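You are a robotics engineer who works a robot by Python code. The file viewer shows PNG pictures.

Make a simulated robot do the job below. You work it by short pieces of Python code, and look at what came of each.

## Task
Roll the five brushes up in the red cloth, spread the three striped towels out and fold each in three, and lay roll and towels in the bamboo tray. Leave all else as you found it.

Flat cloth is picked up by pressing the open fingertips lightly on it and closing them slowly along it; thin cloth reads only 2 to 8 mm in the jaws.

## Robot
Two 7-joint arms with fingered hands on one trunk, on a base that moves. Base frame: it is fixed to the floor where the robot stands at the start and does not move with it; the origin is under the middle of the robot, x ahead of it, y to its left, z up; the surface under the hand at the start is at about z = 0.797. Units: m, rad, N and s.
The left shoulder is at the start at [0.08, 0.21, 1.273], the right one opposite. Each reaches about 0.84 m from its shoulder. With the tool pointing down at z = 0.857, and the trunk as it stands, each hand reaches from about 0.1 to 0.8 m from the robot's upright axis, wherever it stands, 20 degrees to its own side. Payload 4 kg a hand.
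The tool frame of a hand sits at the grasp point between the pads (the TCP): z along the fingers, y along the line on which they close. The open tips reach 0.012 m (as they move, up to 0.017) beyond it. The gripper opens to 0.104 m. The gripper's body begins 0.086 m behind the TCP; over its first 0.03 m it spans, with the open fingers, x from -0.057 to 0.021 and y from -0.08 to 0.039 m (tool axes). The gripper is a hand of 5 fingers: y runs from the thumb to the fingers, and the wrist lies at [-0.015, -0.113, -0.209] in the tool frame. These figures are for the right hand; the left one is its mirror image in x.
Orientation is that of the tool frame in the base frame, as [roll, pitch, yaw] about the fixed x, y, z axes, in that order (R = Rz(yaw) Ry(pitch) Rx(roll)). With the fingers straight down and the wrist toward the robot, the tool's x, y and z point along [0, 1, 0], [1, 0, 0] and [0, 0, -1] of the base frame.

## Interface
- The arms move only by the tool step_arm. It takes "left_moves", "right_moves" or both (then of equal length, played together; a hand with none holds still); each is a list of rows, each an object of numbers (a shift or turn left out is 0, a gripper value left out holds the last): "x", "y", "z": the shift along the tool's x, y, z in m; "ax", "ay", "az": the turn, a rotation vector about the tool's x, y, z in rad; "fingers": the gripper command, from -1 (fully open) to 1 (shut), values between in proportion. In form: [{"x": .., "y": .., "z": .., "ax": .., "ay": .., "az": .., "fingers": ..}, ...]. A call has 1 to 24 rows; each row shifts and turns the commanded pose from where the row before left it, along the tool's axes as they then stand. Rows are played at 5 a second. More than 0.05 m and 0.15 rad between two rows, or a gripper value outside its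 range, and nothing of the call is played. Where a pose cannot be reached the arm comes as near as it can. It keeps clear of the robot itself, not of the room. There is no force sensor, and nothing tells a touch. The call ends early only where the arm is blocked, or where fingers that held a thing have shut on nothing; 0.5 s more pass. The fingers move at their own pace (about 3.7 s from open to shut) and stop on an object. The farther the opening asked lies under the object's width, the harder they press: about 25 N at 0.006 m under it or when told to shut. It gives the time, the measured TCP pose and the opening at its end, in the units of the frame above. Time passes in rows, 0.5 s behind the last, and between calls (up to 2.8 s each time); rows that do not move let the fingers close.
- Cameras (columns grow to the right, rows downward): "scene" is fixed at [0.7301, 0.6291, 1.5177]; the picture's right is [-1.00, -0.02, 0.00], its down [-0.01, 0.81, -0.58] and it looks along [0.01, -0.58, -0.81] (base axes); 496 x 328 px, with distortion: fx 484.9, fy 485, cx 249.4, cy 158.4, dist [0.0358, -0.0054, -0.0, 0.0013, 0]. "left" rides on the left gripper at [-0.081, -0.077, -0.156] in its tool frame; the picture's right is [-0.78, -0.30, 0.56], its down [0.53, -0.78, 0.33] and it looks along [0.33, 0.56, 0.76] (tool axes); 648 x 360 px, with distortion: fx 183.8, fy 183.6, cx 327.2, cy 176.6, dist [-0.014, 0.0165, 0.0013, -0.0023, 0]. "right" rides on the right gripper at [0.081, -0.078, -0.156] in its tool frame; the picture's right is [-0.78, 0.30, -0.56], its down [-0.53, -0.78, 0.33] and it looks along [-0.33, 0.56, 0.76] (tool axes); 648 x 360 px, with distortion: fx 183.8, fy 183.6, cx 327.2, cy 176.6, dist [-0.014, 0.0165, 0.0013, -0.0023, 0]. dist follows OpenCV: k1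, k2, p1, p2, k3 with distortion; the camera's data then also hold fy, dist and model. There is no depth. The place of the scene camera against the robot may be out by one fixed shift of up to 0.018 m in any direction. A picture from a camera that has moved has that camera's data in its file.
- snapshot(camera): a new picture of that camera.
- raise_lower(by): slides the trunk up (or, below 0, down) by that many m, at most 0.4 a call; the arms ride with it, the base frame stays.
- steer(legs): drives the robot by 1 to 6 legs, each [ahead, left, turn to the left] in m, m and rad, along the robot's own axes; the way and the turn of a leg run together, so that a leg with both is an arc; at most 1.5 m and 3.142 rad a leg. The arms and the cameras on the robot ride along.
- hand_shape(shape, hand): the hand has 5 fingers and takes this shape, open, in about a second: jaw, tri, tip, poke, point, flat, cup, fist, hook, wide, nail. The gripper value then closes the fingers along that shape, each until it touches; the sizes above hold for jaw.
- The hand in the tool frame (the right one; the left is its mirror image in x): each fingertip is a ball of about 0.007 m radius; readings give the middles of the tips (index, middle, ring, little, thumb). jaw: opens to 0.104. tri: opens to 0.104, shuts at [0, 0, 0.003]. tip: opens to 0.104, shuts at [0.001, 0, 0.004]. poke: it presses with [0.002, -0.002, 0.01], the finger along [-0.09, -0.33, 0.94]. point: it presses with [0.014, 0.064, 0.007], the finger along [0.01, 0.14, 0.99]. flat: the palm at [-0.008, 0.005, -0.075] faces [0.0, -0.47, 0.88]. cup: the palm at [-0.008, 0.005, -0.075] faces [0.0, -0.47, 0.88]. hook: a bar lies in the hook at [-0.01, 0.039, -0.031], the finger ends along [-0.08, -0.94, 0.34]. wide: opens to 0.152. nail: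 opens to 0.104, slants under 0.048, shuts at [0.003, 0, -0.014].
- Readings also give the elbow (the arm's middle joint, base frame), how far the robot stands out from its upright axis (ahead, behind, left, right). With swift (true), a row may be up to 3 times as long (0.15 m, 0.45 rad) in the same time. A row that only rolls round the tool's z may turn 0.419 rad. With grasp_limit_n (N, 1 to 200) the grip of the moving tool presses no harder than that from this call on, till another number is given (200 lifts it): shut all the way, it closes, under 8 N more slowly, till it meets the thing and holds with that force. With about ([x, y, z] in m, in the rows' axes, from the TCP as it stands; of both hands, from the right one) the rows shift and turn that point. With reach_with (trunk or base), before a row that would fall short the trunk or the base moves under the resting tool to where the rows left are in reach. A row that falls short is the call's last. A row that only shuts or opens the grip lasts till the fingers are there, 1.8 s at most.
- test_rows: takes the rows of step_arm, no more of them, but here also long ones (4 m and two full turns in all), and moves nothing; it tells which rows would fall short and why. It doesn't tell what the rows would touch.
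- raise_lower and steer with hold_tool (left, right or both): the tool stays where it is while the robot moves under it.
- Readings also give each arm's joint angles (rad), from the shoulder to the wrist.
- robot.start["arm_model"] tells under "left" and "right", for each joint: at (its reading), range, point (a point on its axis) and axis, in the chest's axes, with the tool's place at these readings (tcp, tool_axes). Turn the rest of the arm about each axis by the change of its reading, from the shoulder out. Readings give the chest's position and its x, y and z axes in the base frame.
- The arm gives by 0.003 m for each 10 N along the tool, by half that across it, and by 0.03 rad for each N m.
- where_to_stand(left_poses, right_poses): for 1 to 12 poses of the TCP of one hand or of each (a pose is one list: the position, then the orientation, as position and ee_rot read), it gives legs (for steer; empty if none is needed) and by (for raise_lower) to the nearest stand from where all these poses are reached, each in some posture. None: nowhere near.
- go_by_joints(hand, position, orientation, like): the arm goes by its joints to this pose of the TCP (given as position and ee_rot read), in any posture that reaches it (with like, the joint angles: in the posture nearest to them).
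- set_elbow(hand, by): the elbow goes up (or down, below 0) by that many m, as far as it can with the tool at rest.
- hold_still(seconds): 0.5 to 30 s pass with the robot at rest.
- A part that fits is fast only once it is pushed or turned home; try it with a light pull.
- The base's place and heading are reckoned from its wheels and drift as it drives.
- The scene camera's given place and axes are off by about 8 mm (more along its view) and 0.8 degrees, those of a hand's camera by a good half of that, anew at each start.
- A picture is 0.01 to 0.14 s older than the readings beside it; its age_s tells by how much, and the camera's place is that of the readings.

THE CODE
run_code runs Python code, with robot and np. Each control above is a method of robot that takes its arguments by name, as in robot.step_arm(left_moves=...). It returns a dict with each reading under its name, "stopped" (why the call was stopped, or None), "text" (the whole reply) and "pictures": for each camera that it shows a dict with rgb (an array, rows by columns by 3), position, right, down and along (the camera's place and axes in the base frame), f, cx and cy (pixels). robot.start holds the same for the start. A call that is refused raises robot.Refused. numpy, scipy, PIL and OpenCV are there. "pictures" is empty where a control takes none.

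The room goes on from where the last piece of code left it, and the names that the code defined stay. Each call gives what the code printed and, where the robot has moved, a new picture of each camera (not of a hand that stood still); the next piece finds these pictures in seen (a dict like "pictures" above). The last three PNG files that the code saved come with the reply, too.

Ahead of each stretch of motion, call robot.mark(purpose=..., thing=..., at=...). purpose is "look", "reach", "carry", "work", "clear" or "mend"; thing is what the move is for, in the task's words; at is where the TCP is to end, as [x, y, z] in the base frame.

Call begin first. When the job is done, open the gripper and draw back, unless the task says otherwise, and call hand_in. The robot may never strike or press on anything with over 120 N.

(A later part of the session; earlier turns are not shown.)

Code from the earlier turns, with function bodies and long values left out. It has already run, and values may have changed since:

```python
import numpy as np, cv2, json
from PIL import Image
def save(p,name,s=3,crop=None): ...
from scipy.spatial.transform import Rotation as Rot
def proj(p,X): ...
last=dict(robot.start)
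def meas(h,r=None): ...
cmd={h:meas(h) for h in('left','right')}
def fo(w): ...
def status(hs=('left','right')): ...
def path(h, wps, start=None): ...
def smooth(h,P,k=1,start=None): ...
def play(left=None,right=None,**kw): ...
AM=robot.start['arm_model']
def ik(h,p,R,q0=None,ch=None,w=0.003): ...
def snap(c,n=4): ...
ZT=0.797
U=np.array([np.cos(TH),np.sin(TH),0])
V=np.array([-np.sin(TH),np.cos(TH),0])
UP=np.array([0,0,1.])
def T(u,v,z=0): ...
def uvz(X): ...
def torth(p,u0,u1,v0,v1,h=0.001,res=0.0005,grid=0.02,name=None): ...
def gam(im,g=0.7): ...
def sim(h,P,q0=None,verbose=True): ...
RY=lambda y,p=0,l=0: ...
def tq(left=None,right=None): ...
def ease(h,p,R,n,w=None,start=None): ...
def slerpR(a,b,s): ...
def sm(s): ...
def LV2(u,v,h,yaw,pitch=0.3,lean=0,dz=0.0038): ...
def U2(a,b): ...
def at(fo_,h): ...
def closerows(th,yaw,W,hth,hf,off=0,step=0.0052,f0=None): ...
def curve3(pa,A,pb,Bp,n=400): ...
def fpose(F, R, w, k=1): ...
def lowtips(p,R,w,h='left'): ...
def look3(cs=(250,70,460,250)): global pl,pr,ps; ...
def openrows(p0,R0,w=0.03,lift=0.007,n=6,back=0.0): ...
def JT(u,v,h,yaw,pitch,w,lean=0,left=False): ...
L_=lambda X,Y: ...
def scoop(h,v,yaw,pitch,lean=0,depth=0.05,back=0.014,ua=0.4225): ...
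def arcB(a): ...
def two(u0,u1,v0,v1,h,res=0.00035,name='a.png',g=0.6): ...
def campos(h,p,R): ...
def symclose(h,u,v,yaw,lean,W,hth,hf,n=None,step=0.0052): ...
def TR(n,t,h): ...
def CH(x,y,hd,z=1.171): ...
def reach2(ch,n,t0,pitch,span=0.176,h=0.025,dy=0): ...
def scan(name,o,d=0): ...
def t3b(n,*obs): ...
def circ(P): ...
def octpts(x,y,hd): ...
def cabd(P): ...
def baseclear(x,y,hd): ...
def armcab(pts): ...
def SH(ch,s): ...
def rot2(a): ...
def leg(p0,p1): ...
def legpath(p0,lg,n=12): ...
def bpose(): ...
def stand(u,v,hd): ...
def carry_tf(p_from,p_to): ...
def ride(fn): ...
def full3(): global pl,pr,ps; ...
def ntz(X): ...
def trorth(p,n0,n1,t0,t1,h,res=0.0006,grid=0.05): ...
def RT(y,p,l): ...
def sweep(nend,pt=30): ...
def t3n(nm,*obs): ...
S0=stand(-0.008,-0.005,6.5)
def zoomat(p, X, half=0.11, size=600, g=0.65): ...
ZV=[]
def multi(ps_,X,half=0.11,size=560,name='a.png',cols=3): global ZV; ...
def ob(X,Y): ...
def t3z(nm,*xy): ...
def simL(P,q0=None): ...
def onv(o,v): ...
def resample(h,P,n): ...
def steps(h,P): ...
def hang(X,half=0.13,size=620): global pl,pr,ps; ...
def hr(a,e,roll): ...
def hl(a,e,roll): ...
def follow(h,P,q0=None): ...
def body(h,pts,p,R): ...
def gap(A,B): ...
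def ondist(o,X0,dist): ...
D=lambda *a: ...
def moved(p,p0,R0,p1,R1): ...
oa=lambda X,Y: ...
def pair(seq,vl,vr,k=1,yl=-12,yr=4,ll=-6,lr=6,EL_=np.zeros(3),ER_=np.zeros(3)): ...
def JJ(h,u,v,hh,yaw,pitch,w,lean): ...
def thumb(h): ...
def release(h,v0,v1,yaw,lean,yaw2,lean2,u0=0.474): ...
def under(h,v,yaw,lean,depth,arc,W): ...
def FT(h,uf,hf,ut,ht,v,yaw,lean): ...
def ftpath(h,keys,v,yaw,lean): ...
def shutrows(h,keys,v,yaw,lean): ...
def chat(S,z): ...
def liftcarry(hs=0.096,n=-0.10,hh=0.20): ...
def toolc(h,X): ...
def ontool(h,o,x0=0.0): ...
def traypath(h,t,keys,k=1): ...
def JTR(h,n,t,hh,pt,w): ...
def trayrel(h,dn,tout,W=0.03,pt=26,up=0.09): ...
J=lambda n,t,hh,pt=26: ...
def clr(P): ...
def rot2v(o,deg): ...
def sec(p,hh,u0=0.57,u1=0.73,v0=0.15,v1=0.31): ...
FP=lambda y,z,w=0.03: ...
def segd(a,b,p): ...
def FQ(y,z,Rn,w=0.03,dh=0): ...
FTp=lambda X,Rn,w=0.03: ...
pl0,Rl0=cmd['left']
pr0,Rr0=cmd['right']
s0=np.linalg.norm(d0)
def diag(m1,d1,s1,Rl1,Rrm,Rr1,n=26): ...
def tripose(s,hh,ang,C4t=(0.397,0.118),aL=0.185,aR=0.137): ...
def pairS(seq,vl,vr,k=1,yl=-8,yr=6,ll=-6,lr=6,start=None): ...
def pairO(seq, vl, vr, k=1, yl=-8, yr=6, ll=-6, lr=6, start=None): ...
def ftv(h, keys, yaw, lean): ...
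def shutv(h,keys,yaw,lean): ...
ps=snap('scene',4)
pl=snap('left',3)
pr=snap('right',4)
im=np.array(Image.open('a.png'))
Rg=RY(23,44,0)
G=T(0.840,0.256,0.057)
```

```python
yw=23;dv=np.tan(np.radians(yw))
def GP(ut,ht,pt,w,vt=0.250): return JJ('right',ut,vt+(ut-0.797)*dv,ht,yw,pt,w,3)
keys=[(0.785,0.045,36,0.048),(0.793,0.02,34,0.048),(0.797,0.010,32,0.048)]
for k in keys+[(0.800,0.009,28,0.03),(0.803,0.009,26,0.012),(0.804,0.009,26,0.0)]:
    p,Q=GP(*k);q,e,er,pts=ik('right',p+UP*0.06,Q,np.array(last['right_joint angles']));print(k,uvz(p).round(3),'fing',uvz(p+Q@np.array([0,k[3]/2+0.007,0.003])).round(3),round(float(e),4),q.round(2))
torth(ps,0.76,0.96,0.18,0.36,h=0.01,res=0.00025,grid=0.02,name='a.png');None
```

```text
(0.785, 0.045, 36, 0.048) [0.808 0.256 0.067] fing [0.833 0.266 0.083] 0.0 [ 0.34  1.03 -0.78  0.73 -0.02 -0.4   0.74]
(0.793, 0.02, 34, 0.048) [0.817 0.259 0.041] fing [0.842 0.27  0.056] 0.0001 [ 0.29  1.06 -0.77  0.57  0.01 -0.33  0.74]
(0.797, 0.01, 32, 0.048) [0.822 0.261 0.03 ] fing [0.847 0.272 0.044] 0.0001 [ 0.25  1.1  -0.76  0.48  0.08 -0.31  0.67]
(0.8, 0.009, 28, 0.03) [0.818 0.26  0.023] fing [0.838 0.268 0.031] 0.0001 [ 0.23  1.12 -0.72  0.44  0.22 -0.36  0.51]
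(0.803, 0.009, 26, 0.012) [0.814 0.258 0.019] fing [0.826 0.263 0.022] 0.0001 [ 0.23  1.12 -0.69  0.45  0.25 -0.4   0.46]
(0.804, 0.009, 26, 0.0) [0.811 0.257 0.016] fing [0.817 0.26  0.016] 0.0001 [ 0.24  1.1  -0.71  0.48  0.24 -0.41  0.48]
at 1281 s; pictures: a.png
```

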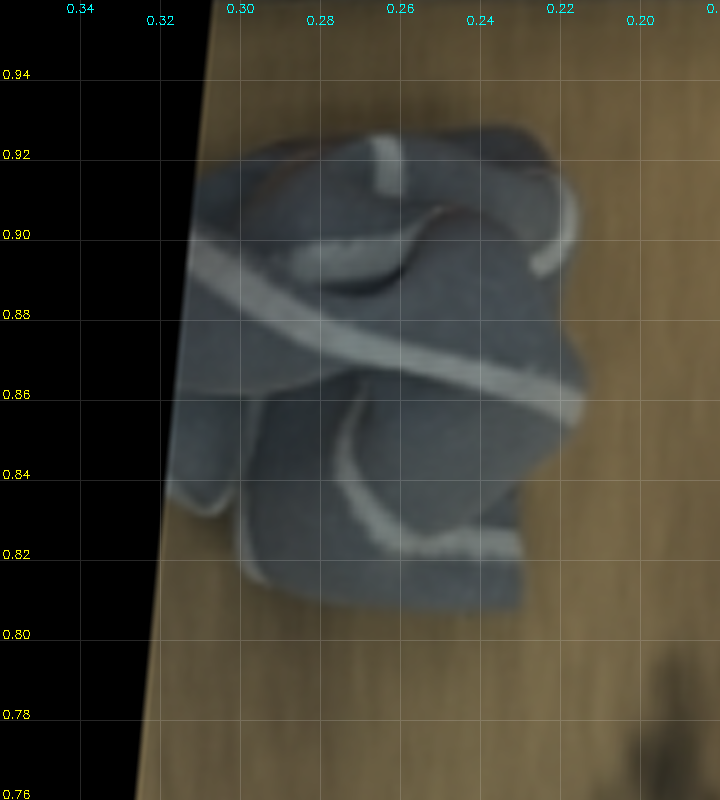

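```python
robot.mark(purpose='reach',thing='grey striped towel',at=list(map(float,T(0.811,0.257,0.018))))
ride(lambda:robot.raise_lower(by=-0.06))
R=smooth('right',path('right',[(*GP(0.778,0.05,36,0.044),0.044,3),(*GP(0.793,0.024,34,0.044),0.044,2),(*GP(0.797,0.0135,30,0.044),0.044,2)]),1)
for w,pt,ut in[(0.039,27,0.798),(0.0335,25,0.799),(0.028,23,0.800),(0.0225,22,0.801),(0.017,21,0.802),(0.0115,21,0.803),(0.006,21,0.804),(0.001,21,0.804),(0.0,21,0.804)]:
    R.append((*GP(ut,0.013,pt,w),fo(w) if w>0.0125 else 1.0))
ok=tq(None,R);print(ok,steps('right',R));sim('right',R)
if ok[0]:
    play(right=R,grasp_limit_n=18);status();print(thumb('right'))
    hang(T(0.83,0.265,0.03),half=0.09)
```

```text
stopped None base [-0.027  0.049] 38.1 chest z 1.1132
(True, 'every row is in reach') (0.018, 0.052)
err 0.0000 bottle 0.128 margin 0.29 elbow_h 0.12 q [ 0.22  1.18 -0.78  0.39  0.43 -0.48  0.38]
left p [0.4473 0.5369 0.945 ] err mm [-0.6  0.3 -3. ] rot [ 0.4 -0.   0.1] open 0.045 elbow [0.041, 0.402, 0.89] q [0.113, 0.799, -0.29, 1.443, 0.353, -1.107, 0.019]
right p [0.7753 0.3508 0.8109] err mm [-1.4  3.9 -5.7] rot [-0.2  0.6  0.1] open 0.0054 elbow [0.414, 0.026, 0.987] q [0.234, 1.18, -0.852, 0.398, 0.478, -0.457, 0.419]
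t 1286.6 stopped None chest [-0.0288, 0.0443, 1.113]
[0.8058 0.26   0.0124]
at 1287 s; pictures: scene, right, left, a.png
```

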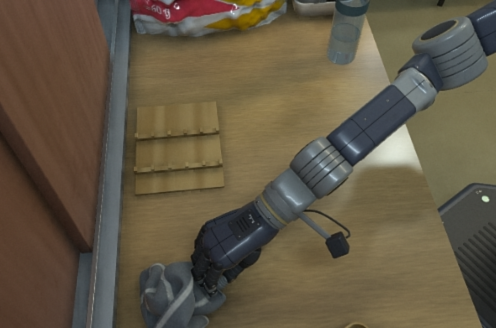

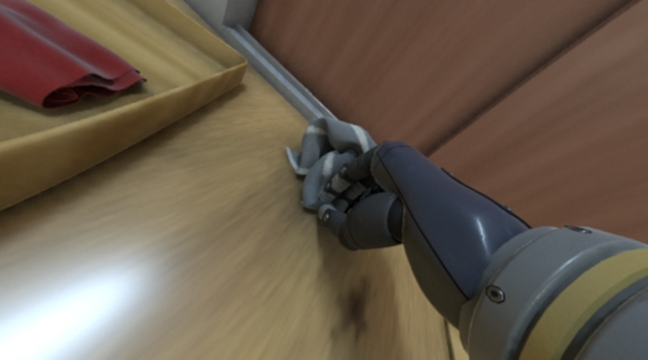

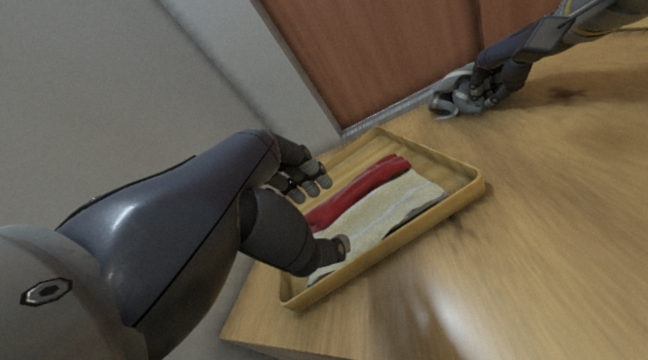

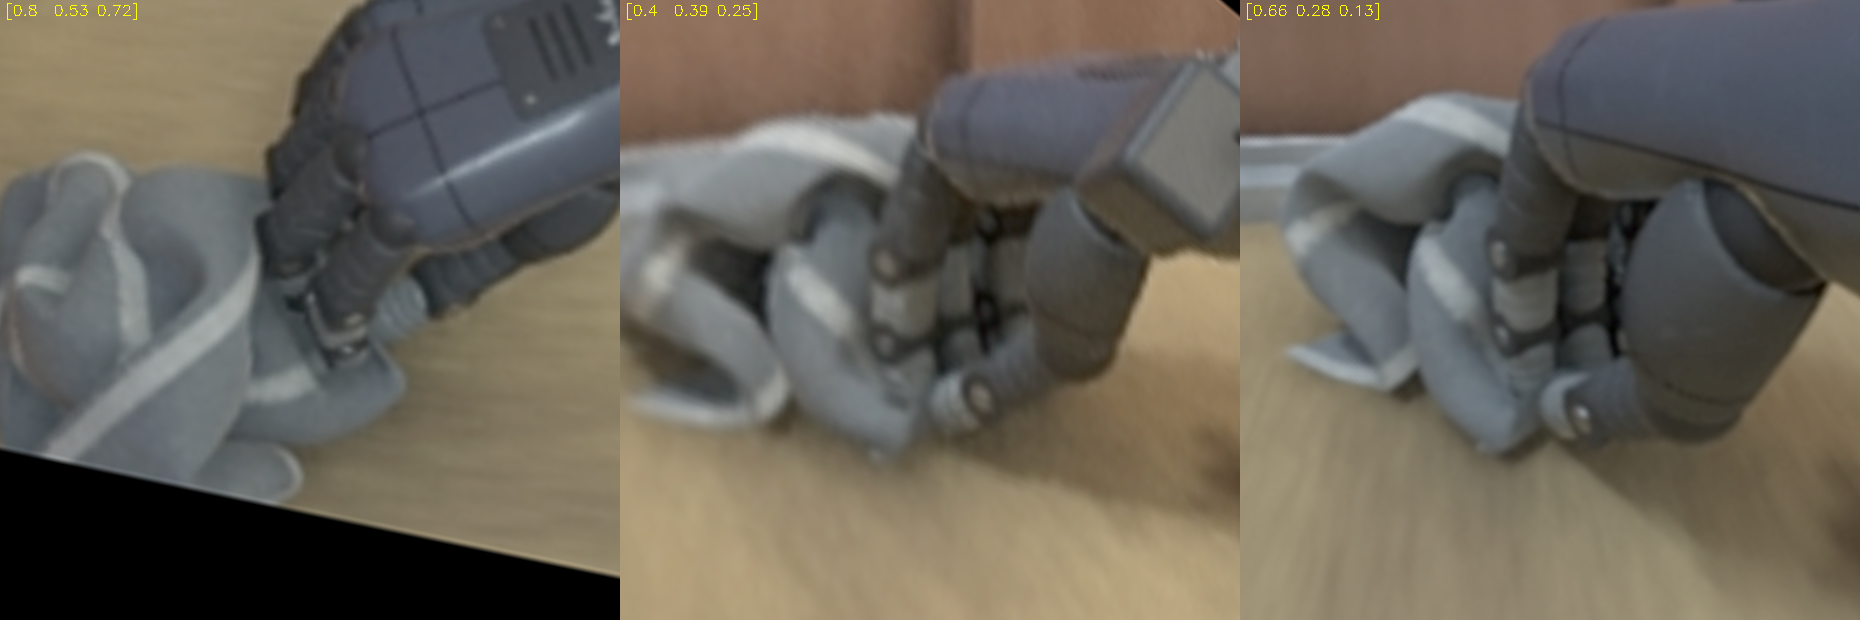

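```python
def desc(R):
    z=np.array([R[:,2]@U,R[:,2]@V,R[2,2]]);y=np.array([R[:,1]@U,R[:,1]@V,R[2,1]])
    return 'z az %.0f el %.0f y'%(np.degrees(np.arctan2(z[1],z[0])),np.degrees(np.arcsin(z[2])))+str(y.round(2))
print(uvz(pl0).round(3),desc(Rl0),uvz(pr0).round(3),desc(Rr0),s0)
f=carry_tf(S0,bpose())
ph,Rh=f(T(0.58,0.0,0.44-0.06),RY(25,45,0))
print(uvz(ph),desc(Rh))
p0,Q0=cmd['right']
R=path('right',[(p0+D(-0.008,-0.004,0.035),slerpR(Q0,Rh,0.08),None,2),(p0+D(-0.04,-0.01,0.16),slerpR(Q0,Rh,0.35),None,4),(p0+D(-0.12,0.0,0.30),slerpR(Q0,Rh,0.6),None,5)])
R+=ease('right',ph,Rh,8,start=R[-1]);R=smooth('right',R,2)
pL,RL=f(T(0.45,0.27,0.22-0.06),RY(-25,40,-20));print(uvz(pL),uvz(cmd['left'][0]))
print(tq(None,R),steps('right',R));sim('right',R);print([round(float(np.linalg.norm(a[0]-cmd['left'][0])),2) for a in R])
```

```text
[0.575 0.12  0.52 ] z az -15 el -30 y[ 0.48 -0.13  0.87] [0.615 0.167 0.193] z az 62 el 42 y[ 0.39  0.55 -0.74] 0.3322393455665028
[0.471  0.3618 0.38  ] z az 57 el -45 y[0.39 0.59 0.71]
[0.2188 0.5236 0.16  ] [0.5058 0.4824 0.151 ]
(True, 'every row is in reach') (0.037, 0.047)
err 0.0000 bottle 0.062 margin 0.48 elbow_h 0.18 q [ 0.32  1.37 -0.84  1.75  0.5  -1.19  0.65]
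[0.39, 0.39, 0.38, 0.37, 0.36, 0.35, 0.35, 0.34, 0.34, 0.33, 0.33, 0.32, 0.31, 0.29, 0.27, 0.26, 0.26, 0.26, 0.26]
at 1287 s; pictures: scene
```

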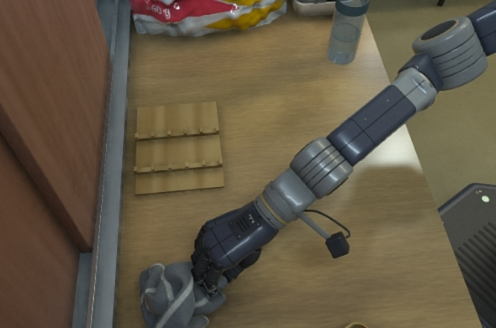

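```python
ph,Rh=f(T(0.63,-0.01,0.45-0.06),RY(25,48,0))
R=path('right',[(p0+D(-0.008,-0.004,0.035),slerpR(Q0,Rh,0.08),None,2),(p0+D(-0.04,-0.01,0.16),slerpR(Q0,Rh,0.35),None,4),(p0+D(-0.12,0.01,0.30),slerpR(Q0,Rh,0.6),None,5)])
R+=ease('right',ph,Rh,8,start=R[-1]);R=smooth('right',R,2)
for tgt,RR in[((0.50,0.17,0.14),RY(-15,40,-6)),((0.48,0.20,0.14),RY(-20,45,-6)),((0.50,0.20,0.14),RY(-10,45,-6))]:
    pL,RL=f(T(*tgt),RR);L=ease('left',pL,RL,14);print(uvz(pL).round(3),tq(L,R));simL(L)
print(uvz(ph).round(3),steps('right',R));sim('right',R)
```

```text
[0.314 0.465 0.14 ] (True, 'every row is in reach')
L err 0.0000 cab 0.010 margin 0.42 elbow [-0.06  0.28  0.02] [ 0.44  0.13 -0.18  2.15  0.69 -1.07 -0.42]
[0.281 0.48  0.14 ] (True, 'every row is in reach')
L err 0.0000 cab -0.022 margin 0.45 elbow [-0.07  0.27  0.02] [ 0.57  0.08 -0.08  2.11  1.05 -1.15 -0.71]
[0.298 0.49  0.14 ] (True, 'every row is in reach')
L err 0.0000 cab 0.005 margin 0.42 elbow [-0.07  0.26  0.02] [ 0.48  0.04 -0.14  2.15  0.76 -0.94 -0.52]
[0.519 0.379 0.39 ] (0.032, 0.049)
err 0.0000 bottle 0.066 margin 0.48 elbow_h 0.18 q [ 0.31  1.36 -0.82  1.59  0.51 -1.02  0.56]
at 1287 s; pictures: scene
```

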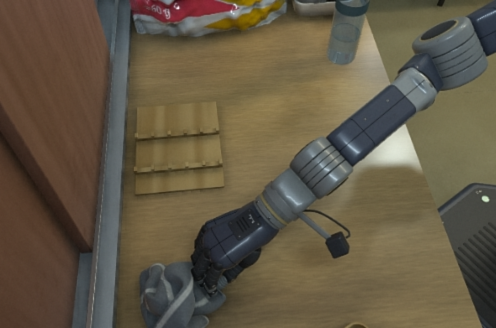

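```python
ph,Rh=f(T(0.68,-0.11,0.45-0.06),RY(14,48,0))
R=path('right',[(p0+D(-0.008,-0.004,0.035),slerpR(Q0,Rh,0.08),None,2),(p0+D(-0.035,-0.005,0.16),slerpR(Q0,Rh,0.35),None,4),(p0+D(-0.09,0.01,0.29),slerpR(Q0,Rh,0.65),None,5)])
R+=ease('right',ph,Rh,6,start=R[-1]);R=smooth('right',R,2)
ok=tq(None,R);print(uvz(ph).round(3),ok,steps('right',R));sim('right',R);assert ok[0]
robot.mark(purpose='carry',thing='grey striped towel',at=list(map(float,T(0.68,-0.11,0.45))))
play(right=R,grasp_limit_n=18)
ride(lambda:robot.raise_lower(by=0.06));status()
full3()
```

```text
[0.614 0.32  0.39 ] (True, 'every row is in reach') (0.032, 0.042)
err 0.0000 bottle 0.075 margin 0.48 elbow_h 0.18 q [ 0.43  1.36 -0.78  1.5   0.48 -0.99  0.52]
stopped None base [-0.027  0.049] 38.1 chest z 1.1728
left p [0.4475 0.537  1.0038] err mm [-0.6  0.4 -3. ] rot [ 0.4 -0.   0.1] open 0.045 elbow [0.041, 0.402, 0.95] q [0.112, 0.798, -0.286, 1.442, 0.353, -1.105, 0.016]
right p [0.574  0.3872 1.2416] err mm [ 0.4 -0.8 -4.7] rot [-0.2  0.4  0.4] open 0.0042 elbow [0.445, -0.024, 1.089] q [0.44, 1.335, -0.782, 1.524, 0.469, -0.986, 0.525]
t 1292.5 stopped None chest [-0.0288, 0.0444, 1.1728]
at 1293 s; pictures: scene, right, left, a.png, b.png, c.png
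```

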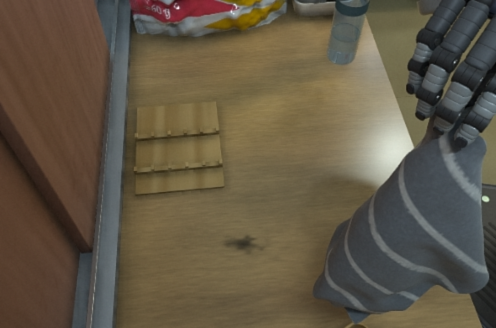

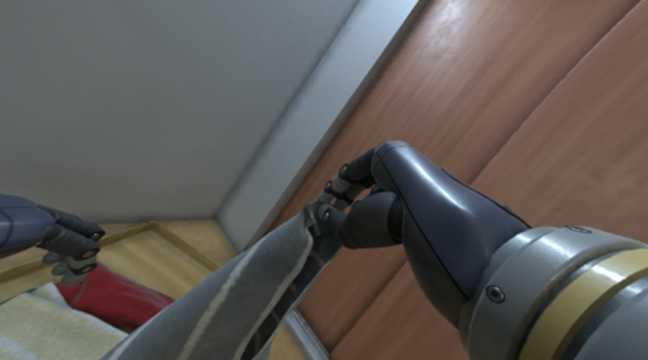

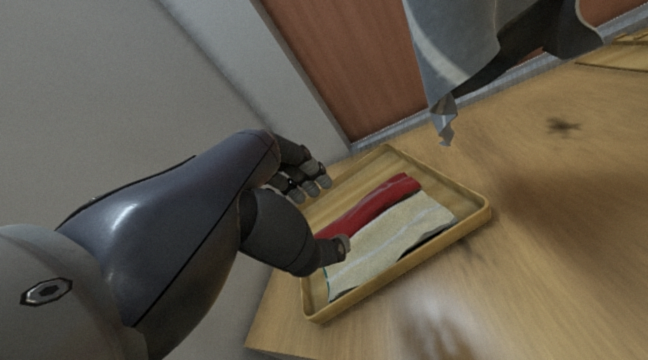

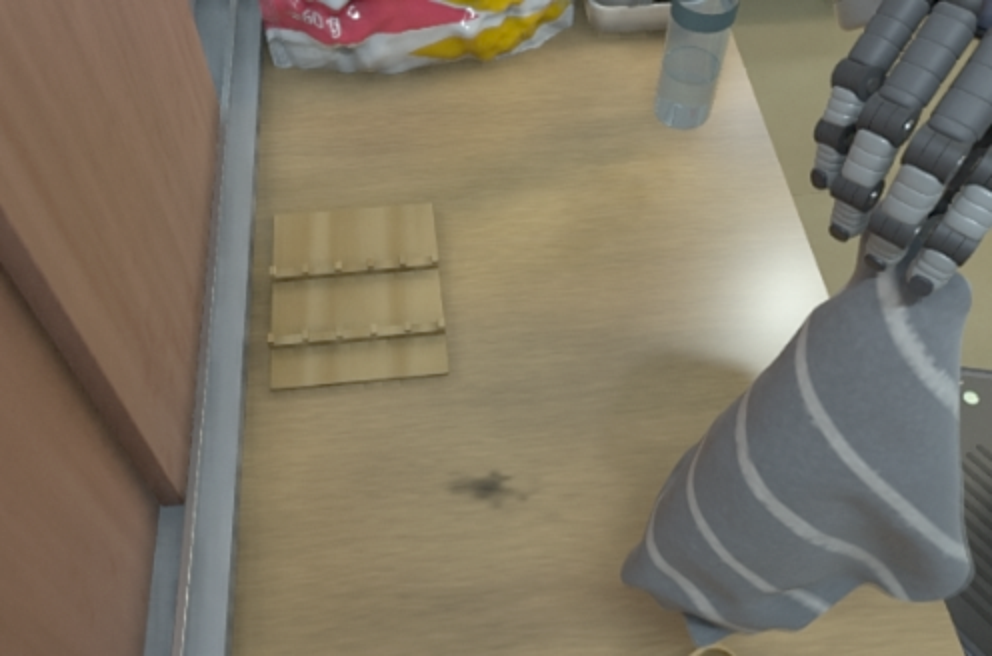

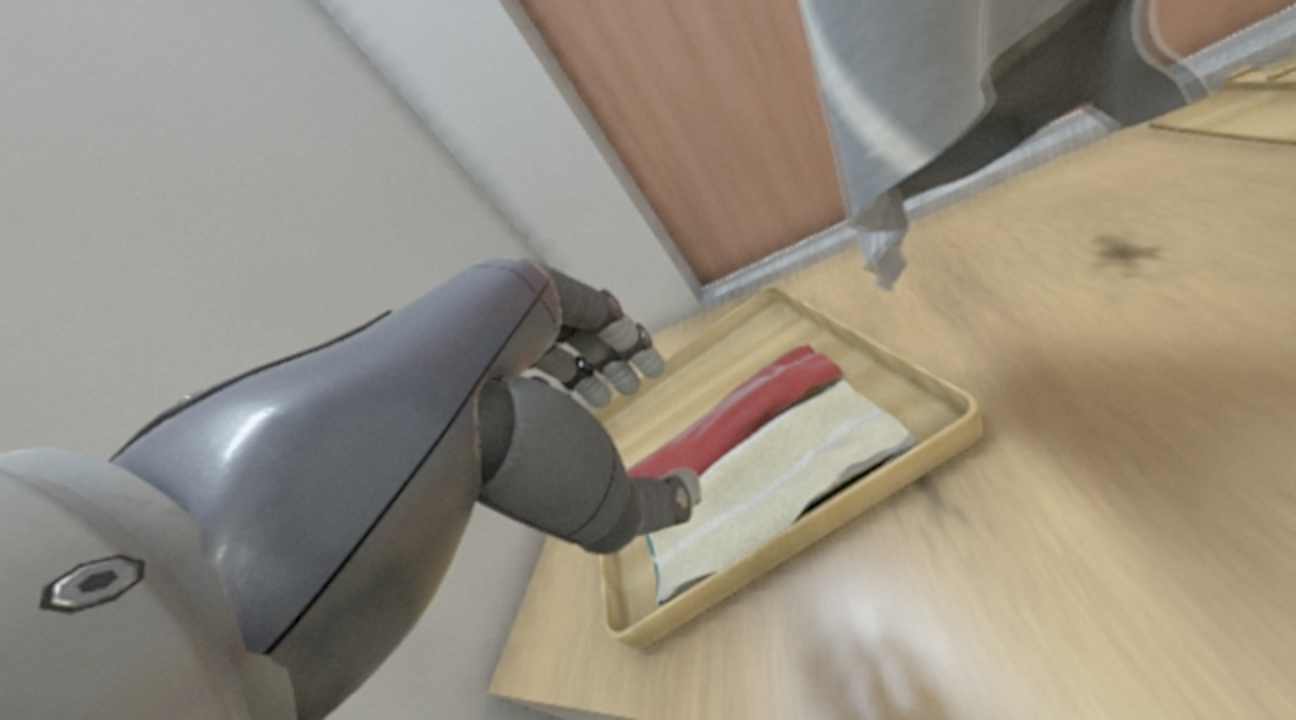

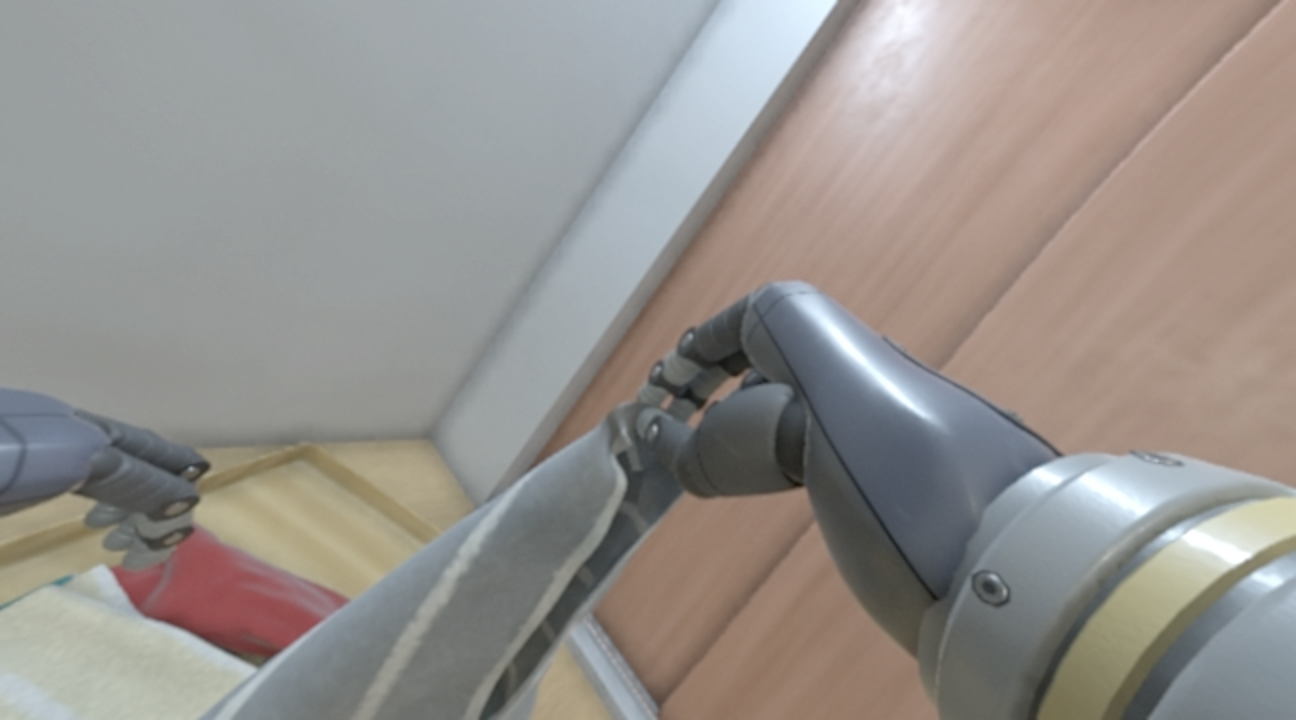

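```python
wp=[bpose(),stand(-0.026,0.02,21),S0]; lg=[leg(a,b) for a,b in zip(wp,wp[1:])];print(lg)
robot.mark(purpose='carry',thing='grey striped towel',at=list(map(float,T(0.68,-0.11,0.45))))
ride(lambda:robot.steer(legs=lg));status()
print(uvz(meas('left')[0]).round(3),uvz(meas('right')[0]).round(3))
hang(T(0.68,-0.11,0.28),half=0.22)
```

```text
[[-0.010372278667947703, -0.027662919922083765, -0.2984808570811908], [0.014740419308718338, -0.027144083254349905, -0.2530727415391778]]
stopped None base [-0.007 -0.009] 6.1 chest z 1.1728
left p [0.6616 0.157  1.0045] err mm [-0.3  0.7 -3. ] rot [ 0.4 -0.   0.1] open 0.045 elbow [0.245, 0.257, 0.95] q [0.112, 0.798, -0.286, 1.443, 0.353, -1.107, 0.016]
right p [ 0.69   -0.0371  1.2421] err mm [-0.1 -0.9 -4.7] rot [-0.2  0.4  0.4] open 0.0042 elbow [0.363, -0.317, 1.09] q [0.44, 1.337, -0.782, 1.524, 0.471, -0.986, 0.525]
t 1296.1 stopped None chest [-0.0029, -0.0102, 1.1728]
[0.675 0.081 0.207] [ 0.681 -0.115  0.445]
at 1297 s; pictures: scene, right, left, a.png
```

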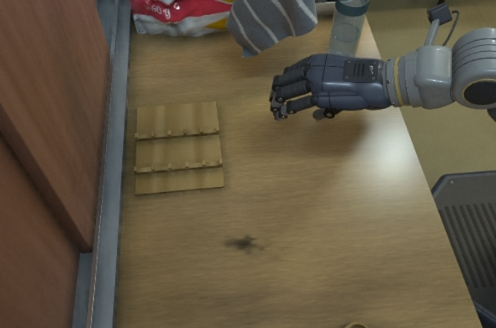

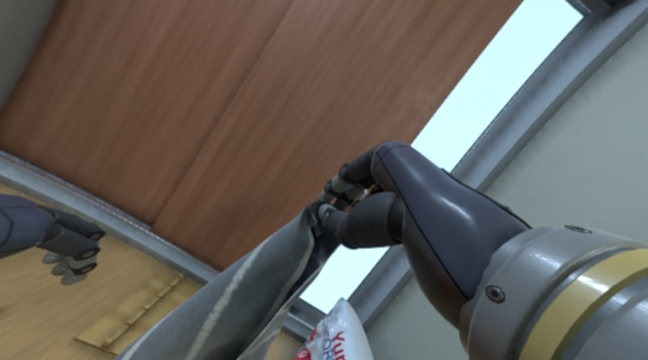

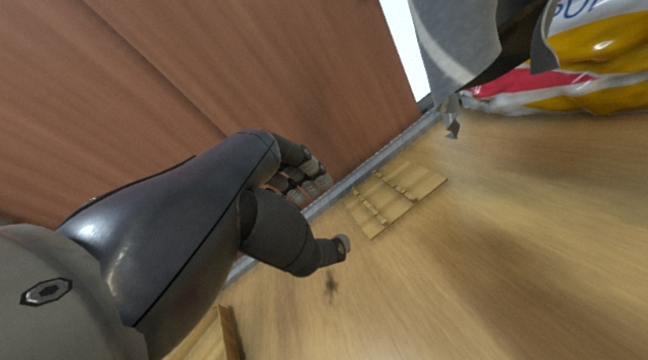

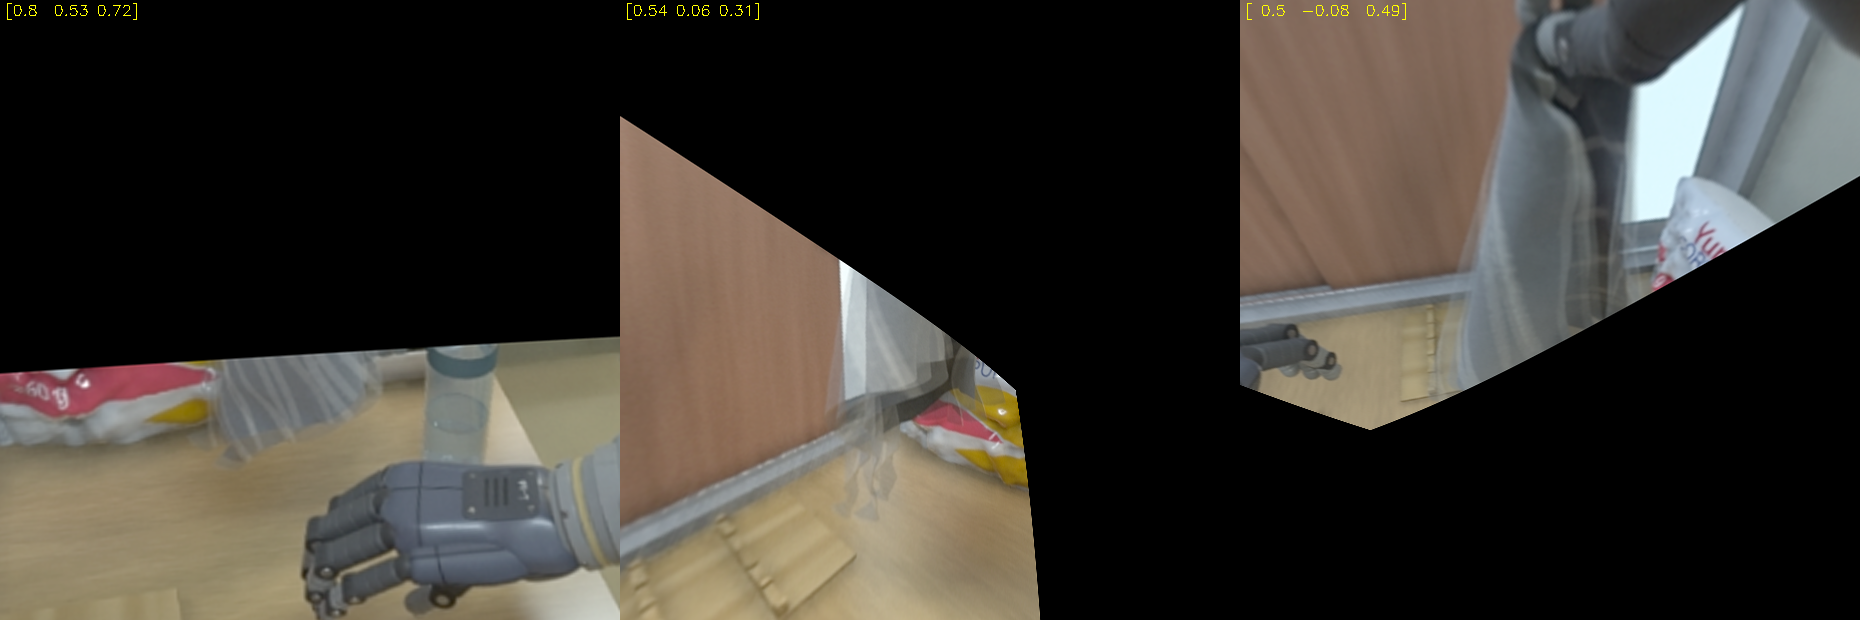

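```python
ps=snap('scene',1);pl=snap('left',1);pr=snap('right',1)
multi([ps,pl],T(0.73,-0.1,0.17),half=0.13,size=800,cols=2)
save(gam(pl['rgb'],0.6),'b.png',5,(380,0,620,170))
```

```text
at 1300 s; pictures: a.png, b.png
```

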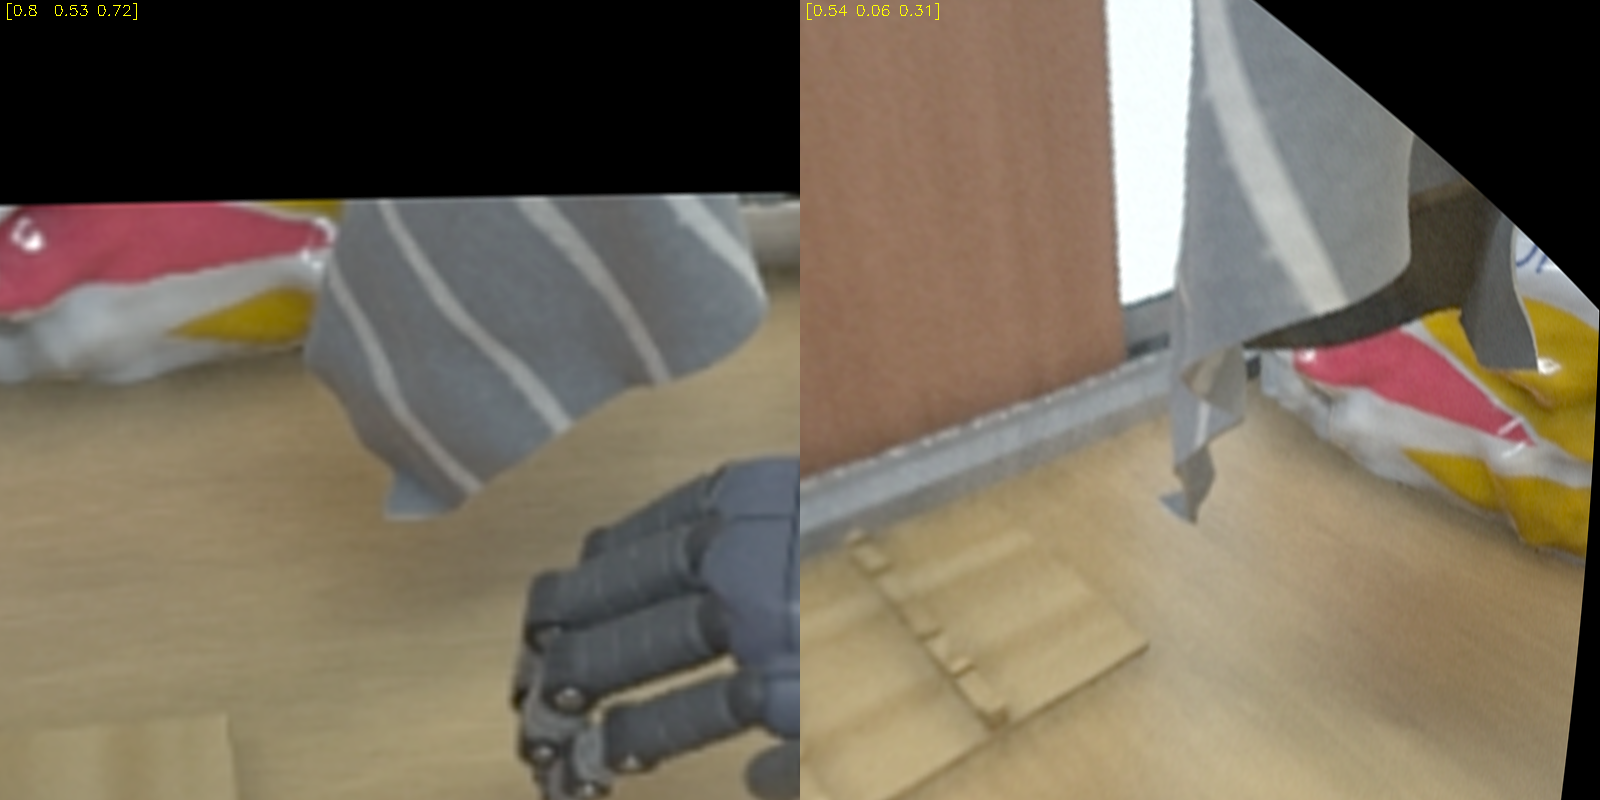

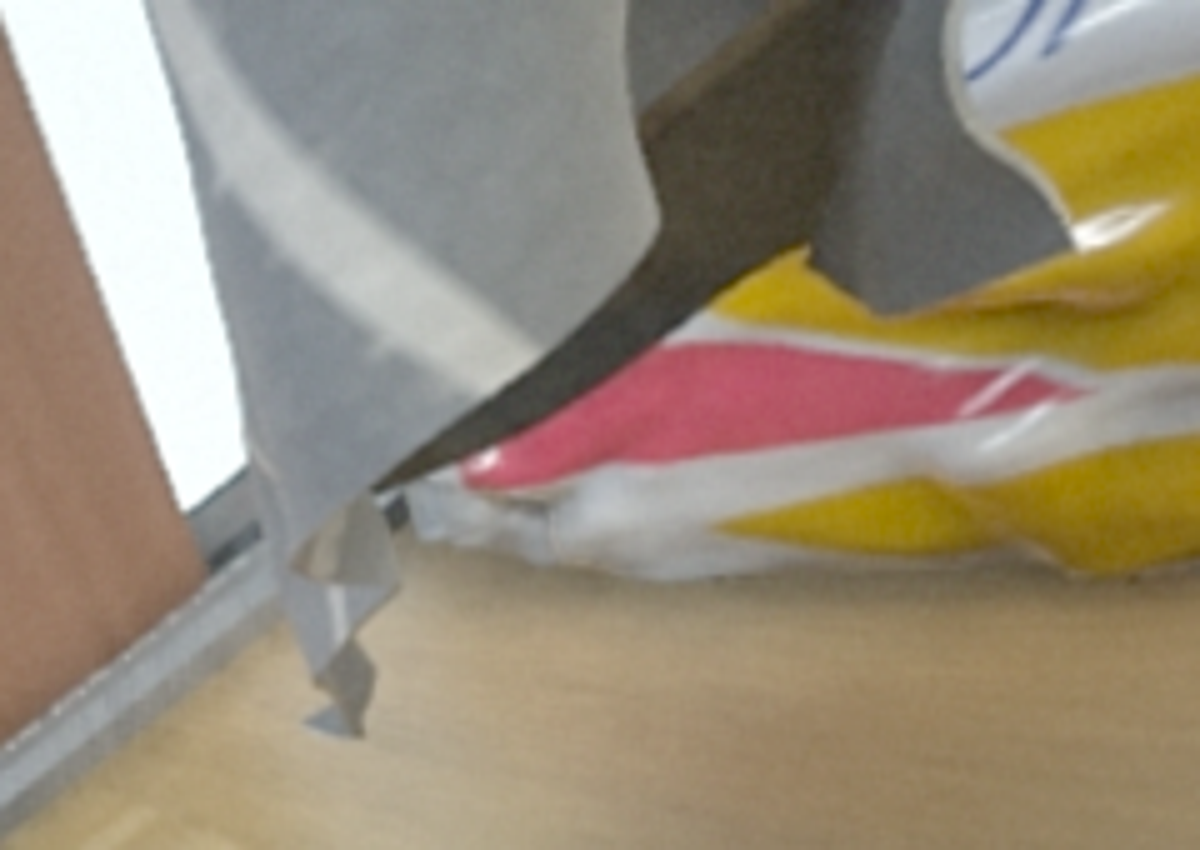

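```python
C=t3z('tip',(386,518),(1160,497));t3z('tip2',(450,516),(1196,522));t3z('stripe end',(475,495),(1200,435))
print(uvz(C)-uvz(meas('right')[0]))
Rc=hl(-68,45,-65);print(desc(Rc),Rc.T@UP)
Rh2=RY(22,58,0);ph2=T(0.575,0.045,0.52)
R=ease('right',ph2,Rh2,24);print(tq(None,R),steps('right',R));sim('right',R)
Cn=ph2+Rot.from_euler('z',8,degrees=True).apply(C-meas('right')[0]);print(uvz(Cn))
pre=Cn+UP*0.02-Rc[:,2]*0.06-UP*0.0
for mid in [hl(-40,0,0),hl(-45,0,20),hl(-35,-5,10)]:
    L=path('left',[(T(0.60,0.20,0.20),mid,0.04,12),(pre,Rc,0.04,14)]);L=smooth('left',L,3)
    print(tq(L,R),steps('left',L));simL(L)
```

```text
tip [ 0.736 -0.087  0.132] [1.6 1.6]
tip2 [ 0.715 -0.085  0.134] [2.4 2.4]
stripe end [ 0.709 -0.075  0.164] [11.6 11.6]
[ 0.0549  0.0283 -0.3129]
z az -68 el 45 y[ 0.63 -0.44 -0.64] [-0.2988 -0.6409  0.7071]
(True, 'every row is in reach') (0.011, 0.012)
err 0.0000 bottle 0.082 margin 0.70 elbow_h 0.30 q [ 0.13  1.46 -0.82  1.69  0.22 -1.18  0.78]
[0.6254 0.0807 0.2071]
(True, 'every row is in reach') (0.012, 0.134)
L err 0.0000 cab 0.214 margin 0.78 elbow [0.18 0.21 0.1 ] [ 0.14  0.44  0.18  1.1   1.7  -1.23  1.16]
(True, 'every row is in reach') (0.012, 0.13)
L err 0.0000 cab 0.214 margin 0.82 elbow [0.18 0.22 0.1 ] [ 0.25  0.44  0.    1.1   1.78 -1.18  1.15]
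(True, 'every row is in reach') (0.012, 0.127)
L err 0.0000 cab 0.214 margin 0.77 elbow [0.18 0.21 0.1 ] [ 0.12  0.44  0.2   1.1   1.69 -1.23  1.16]
at 1302 s; pictures: scene
```

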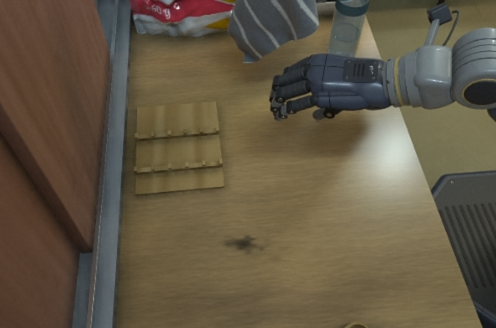

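```python
ph2=T(0.575,0.045,0.53);R=ease('right',ph2,Rh2,22)
Cn=ph2+Rot.from_euler('z',8,degrees=True).apply(C-meas('right')[0])
pre=Cn+UP*0.012-Rc[:,2]*0.065
L=smooth('left',path('left',[(T(0.61,0.21,0.21),hl(-35,-5,10),0.04,12),(pre,Rc,0.04,14)]),3)
ok=tq(L,R);print(ok,steps('left',L),steps('right',R));simL(L);sim('right',R);assert ok[0]
robot.mark(purpose='reach',thing='grey striped towel, lowest corner',at=list(map(float,pre)))
play(left=L,right=R,grasp_limit_n=18);status()
```

```text
(True, 'every row is in reach') (0.012, 0.127) (0.012, 0.013)
L err 0.0000 cab 0.214 margin 0.76 elbow [0.18 0.21 0.1 ] [ 0.12  0.44  0.22  1.1   1.68 -1.25  1.16]
err 0.0000 bottle 0.084 margin 0.68 elbow_h 0.30 q [ 0.13  1.49 -0.81  1.68  0.24 -1.19  0.78]
left p [0.589  0.1935 0.978 ] err mm [-1.3  2.2 -2.1] rot [-0.2 -0.3 -0.4] open 0.0405 elbow [0.155, 0.228, 0.891] q [0.126, 0.429, 0.211, 1.115, 1.684, -1.244, 1.171]
right p [0.5663 0.1098 1.3237] err mm [ 0.1 -0.  -3.3] rot [-0.3  0.3  0.4] open 0.0042 elbow [0.392, -0.232, 1.129] q [0.133, 1.475, -0.806, 1.693, 0.236, -1.187, 0.782]
t 1308.1 stopped None chest [-0.0035, -0.009, 1.1718]
at 1308 s; pictures: scene, right, left
```

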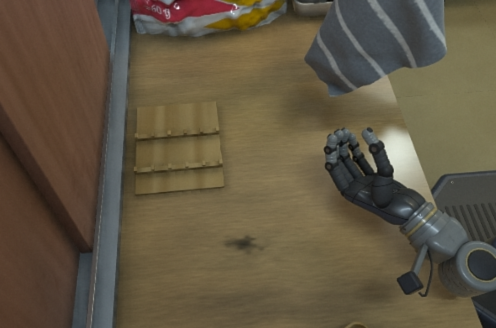

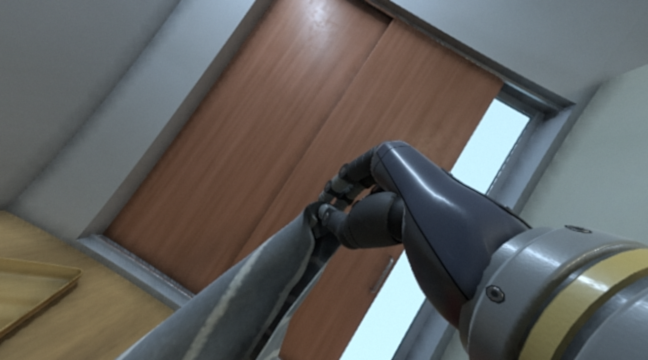

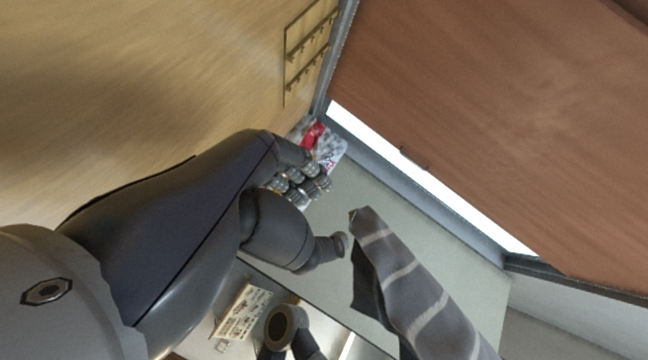

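```python
ps=snap('scene',2);pl=snap('left',2);pr=snap('right',2)
multi([ps,pl,pr],Cn+UP*0.03,half=0.08,size=620,cols=3)
save(gam(pl['rgb'],0.6),'b.png',2);save(gam(ps['rgb'],0.7),'c.png',3)
```

```text
at 1310 s; pictures: a.png, b.png, c.png
```

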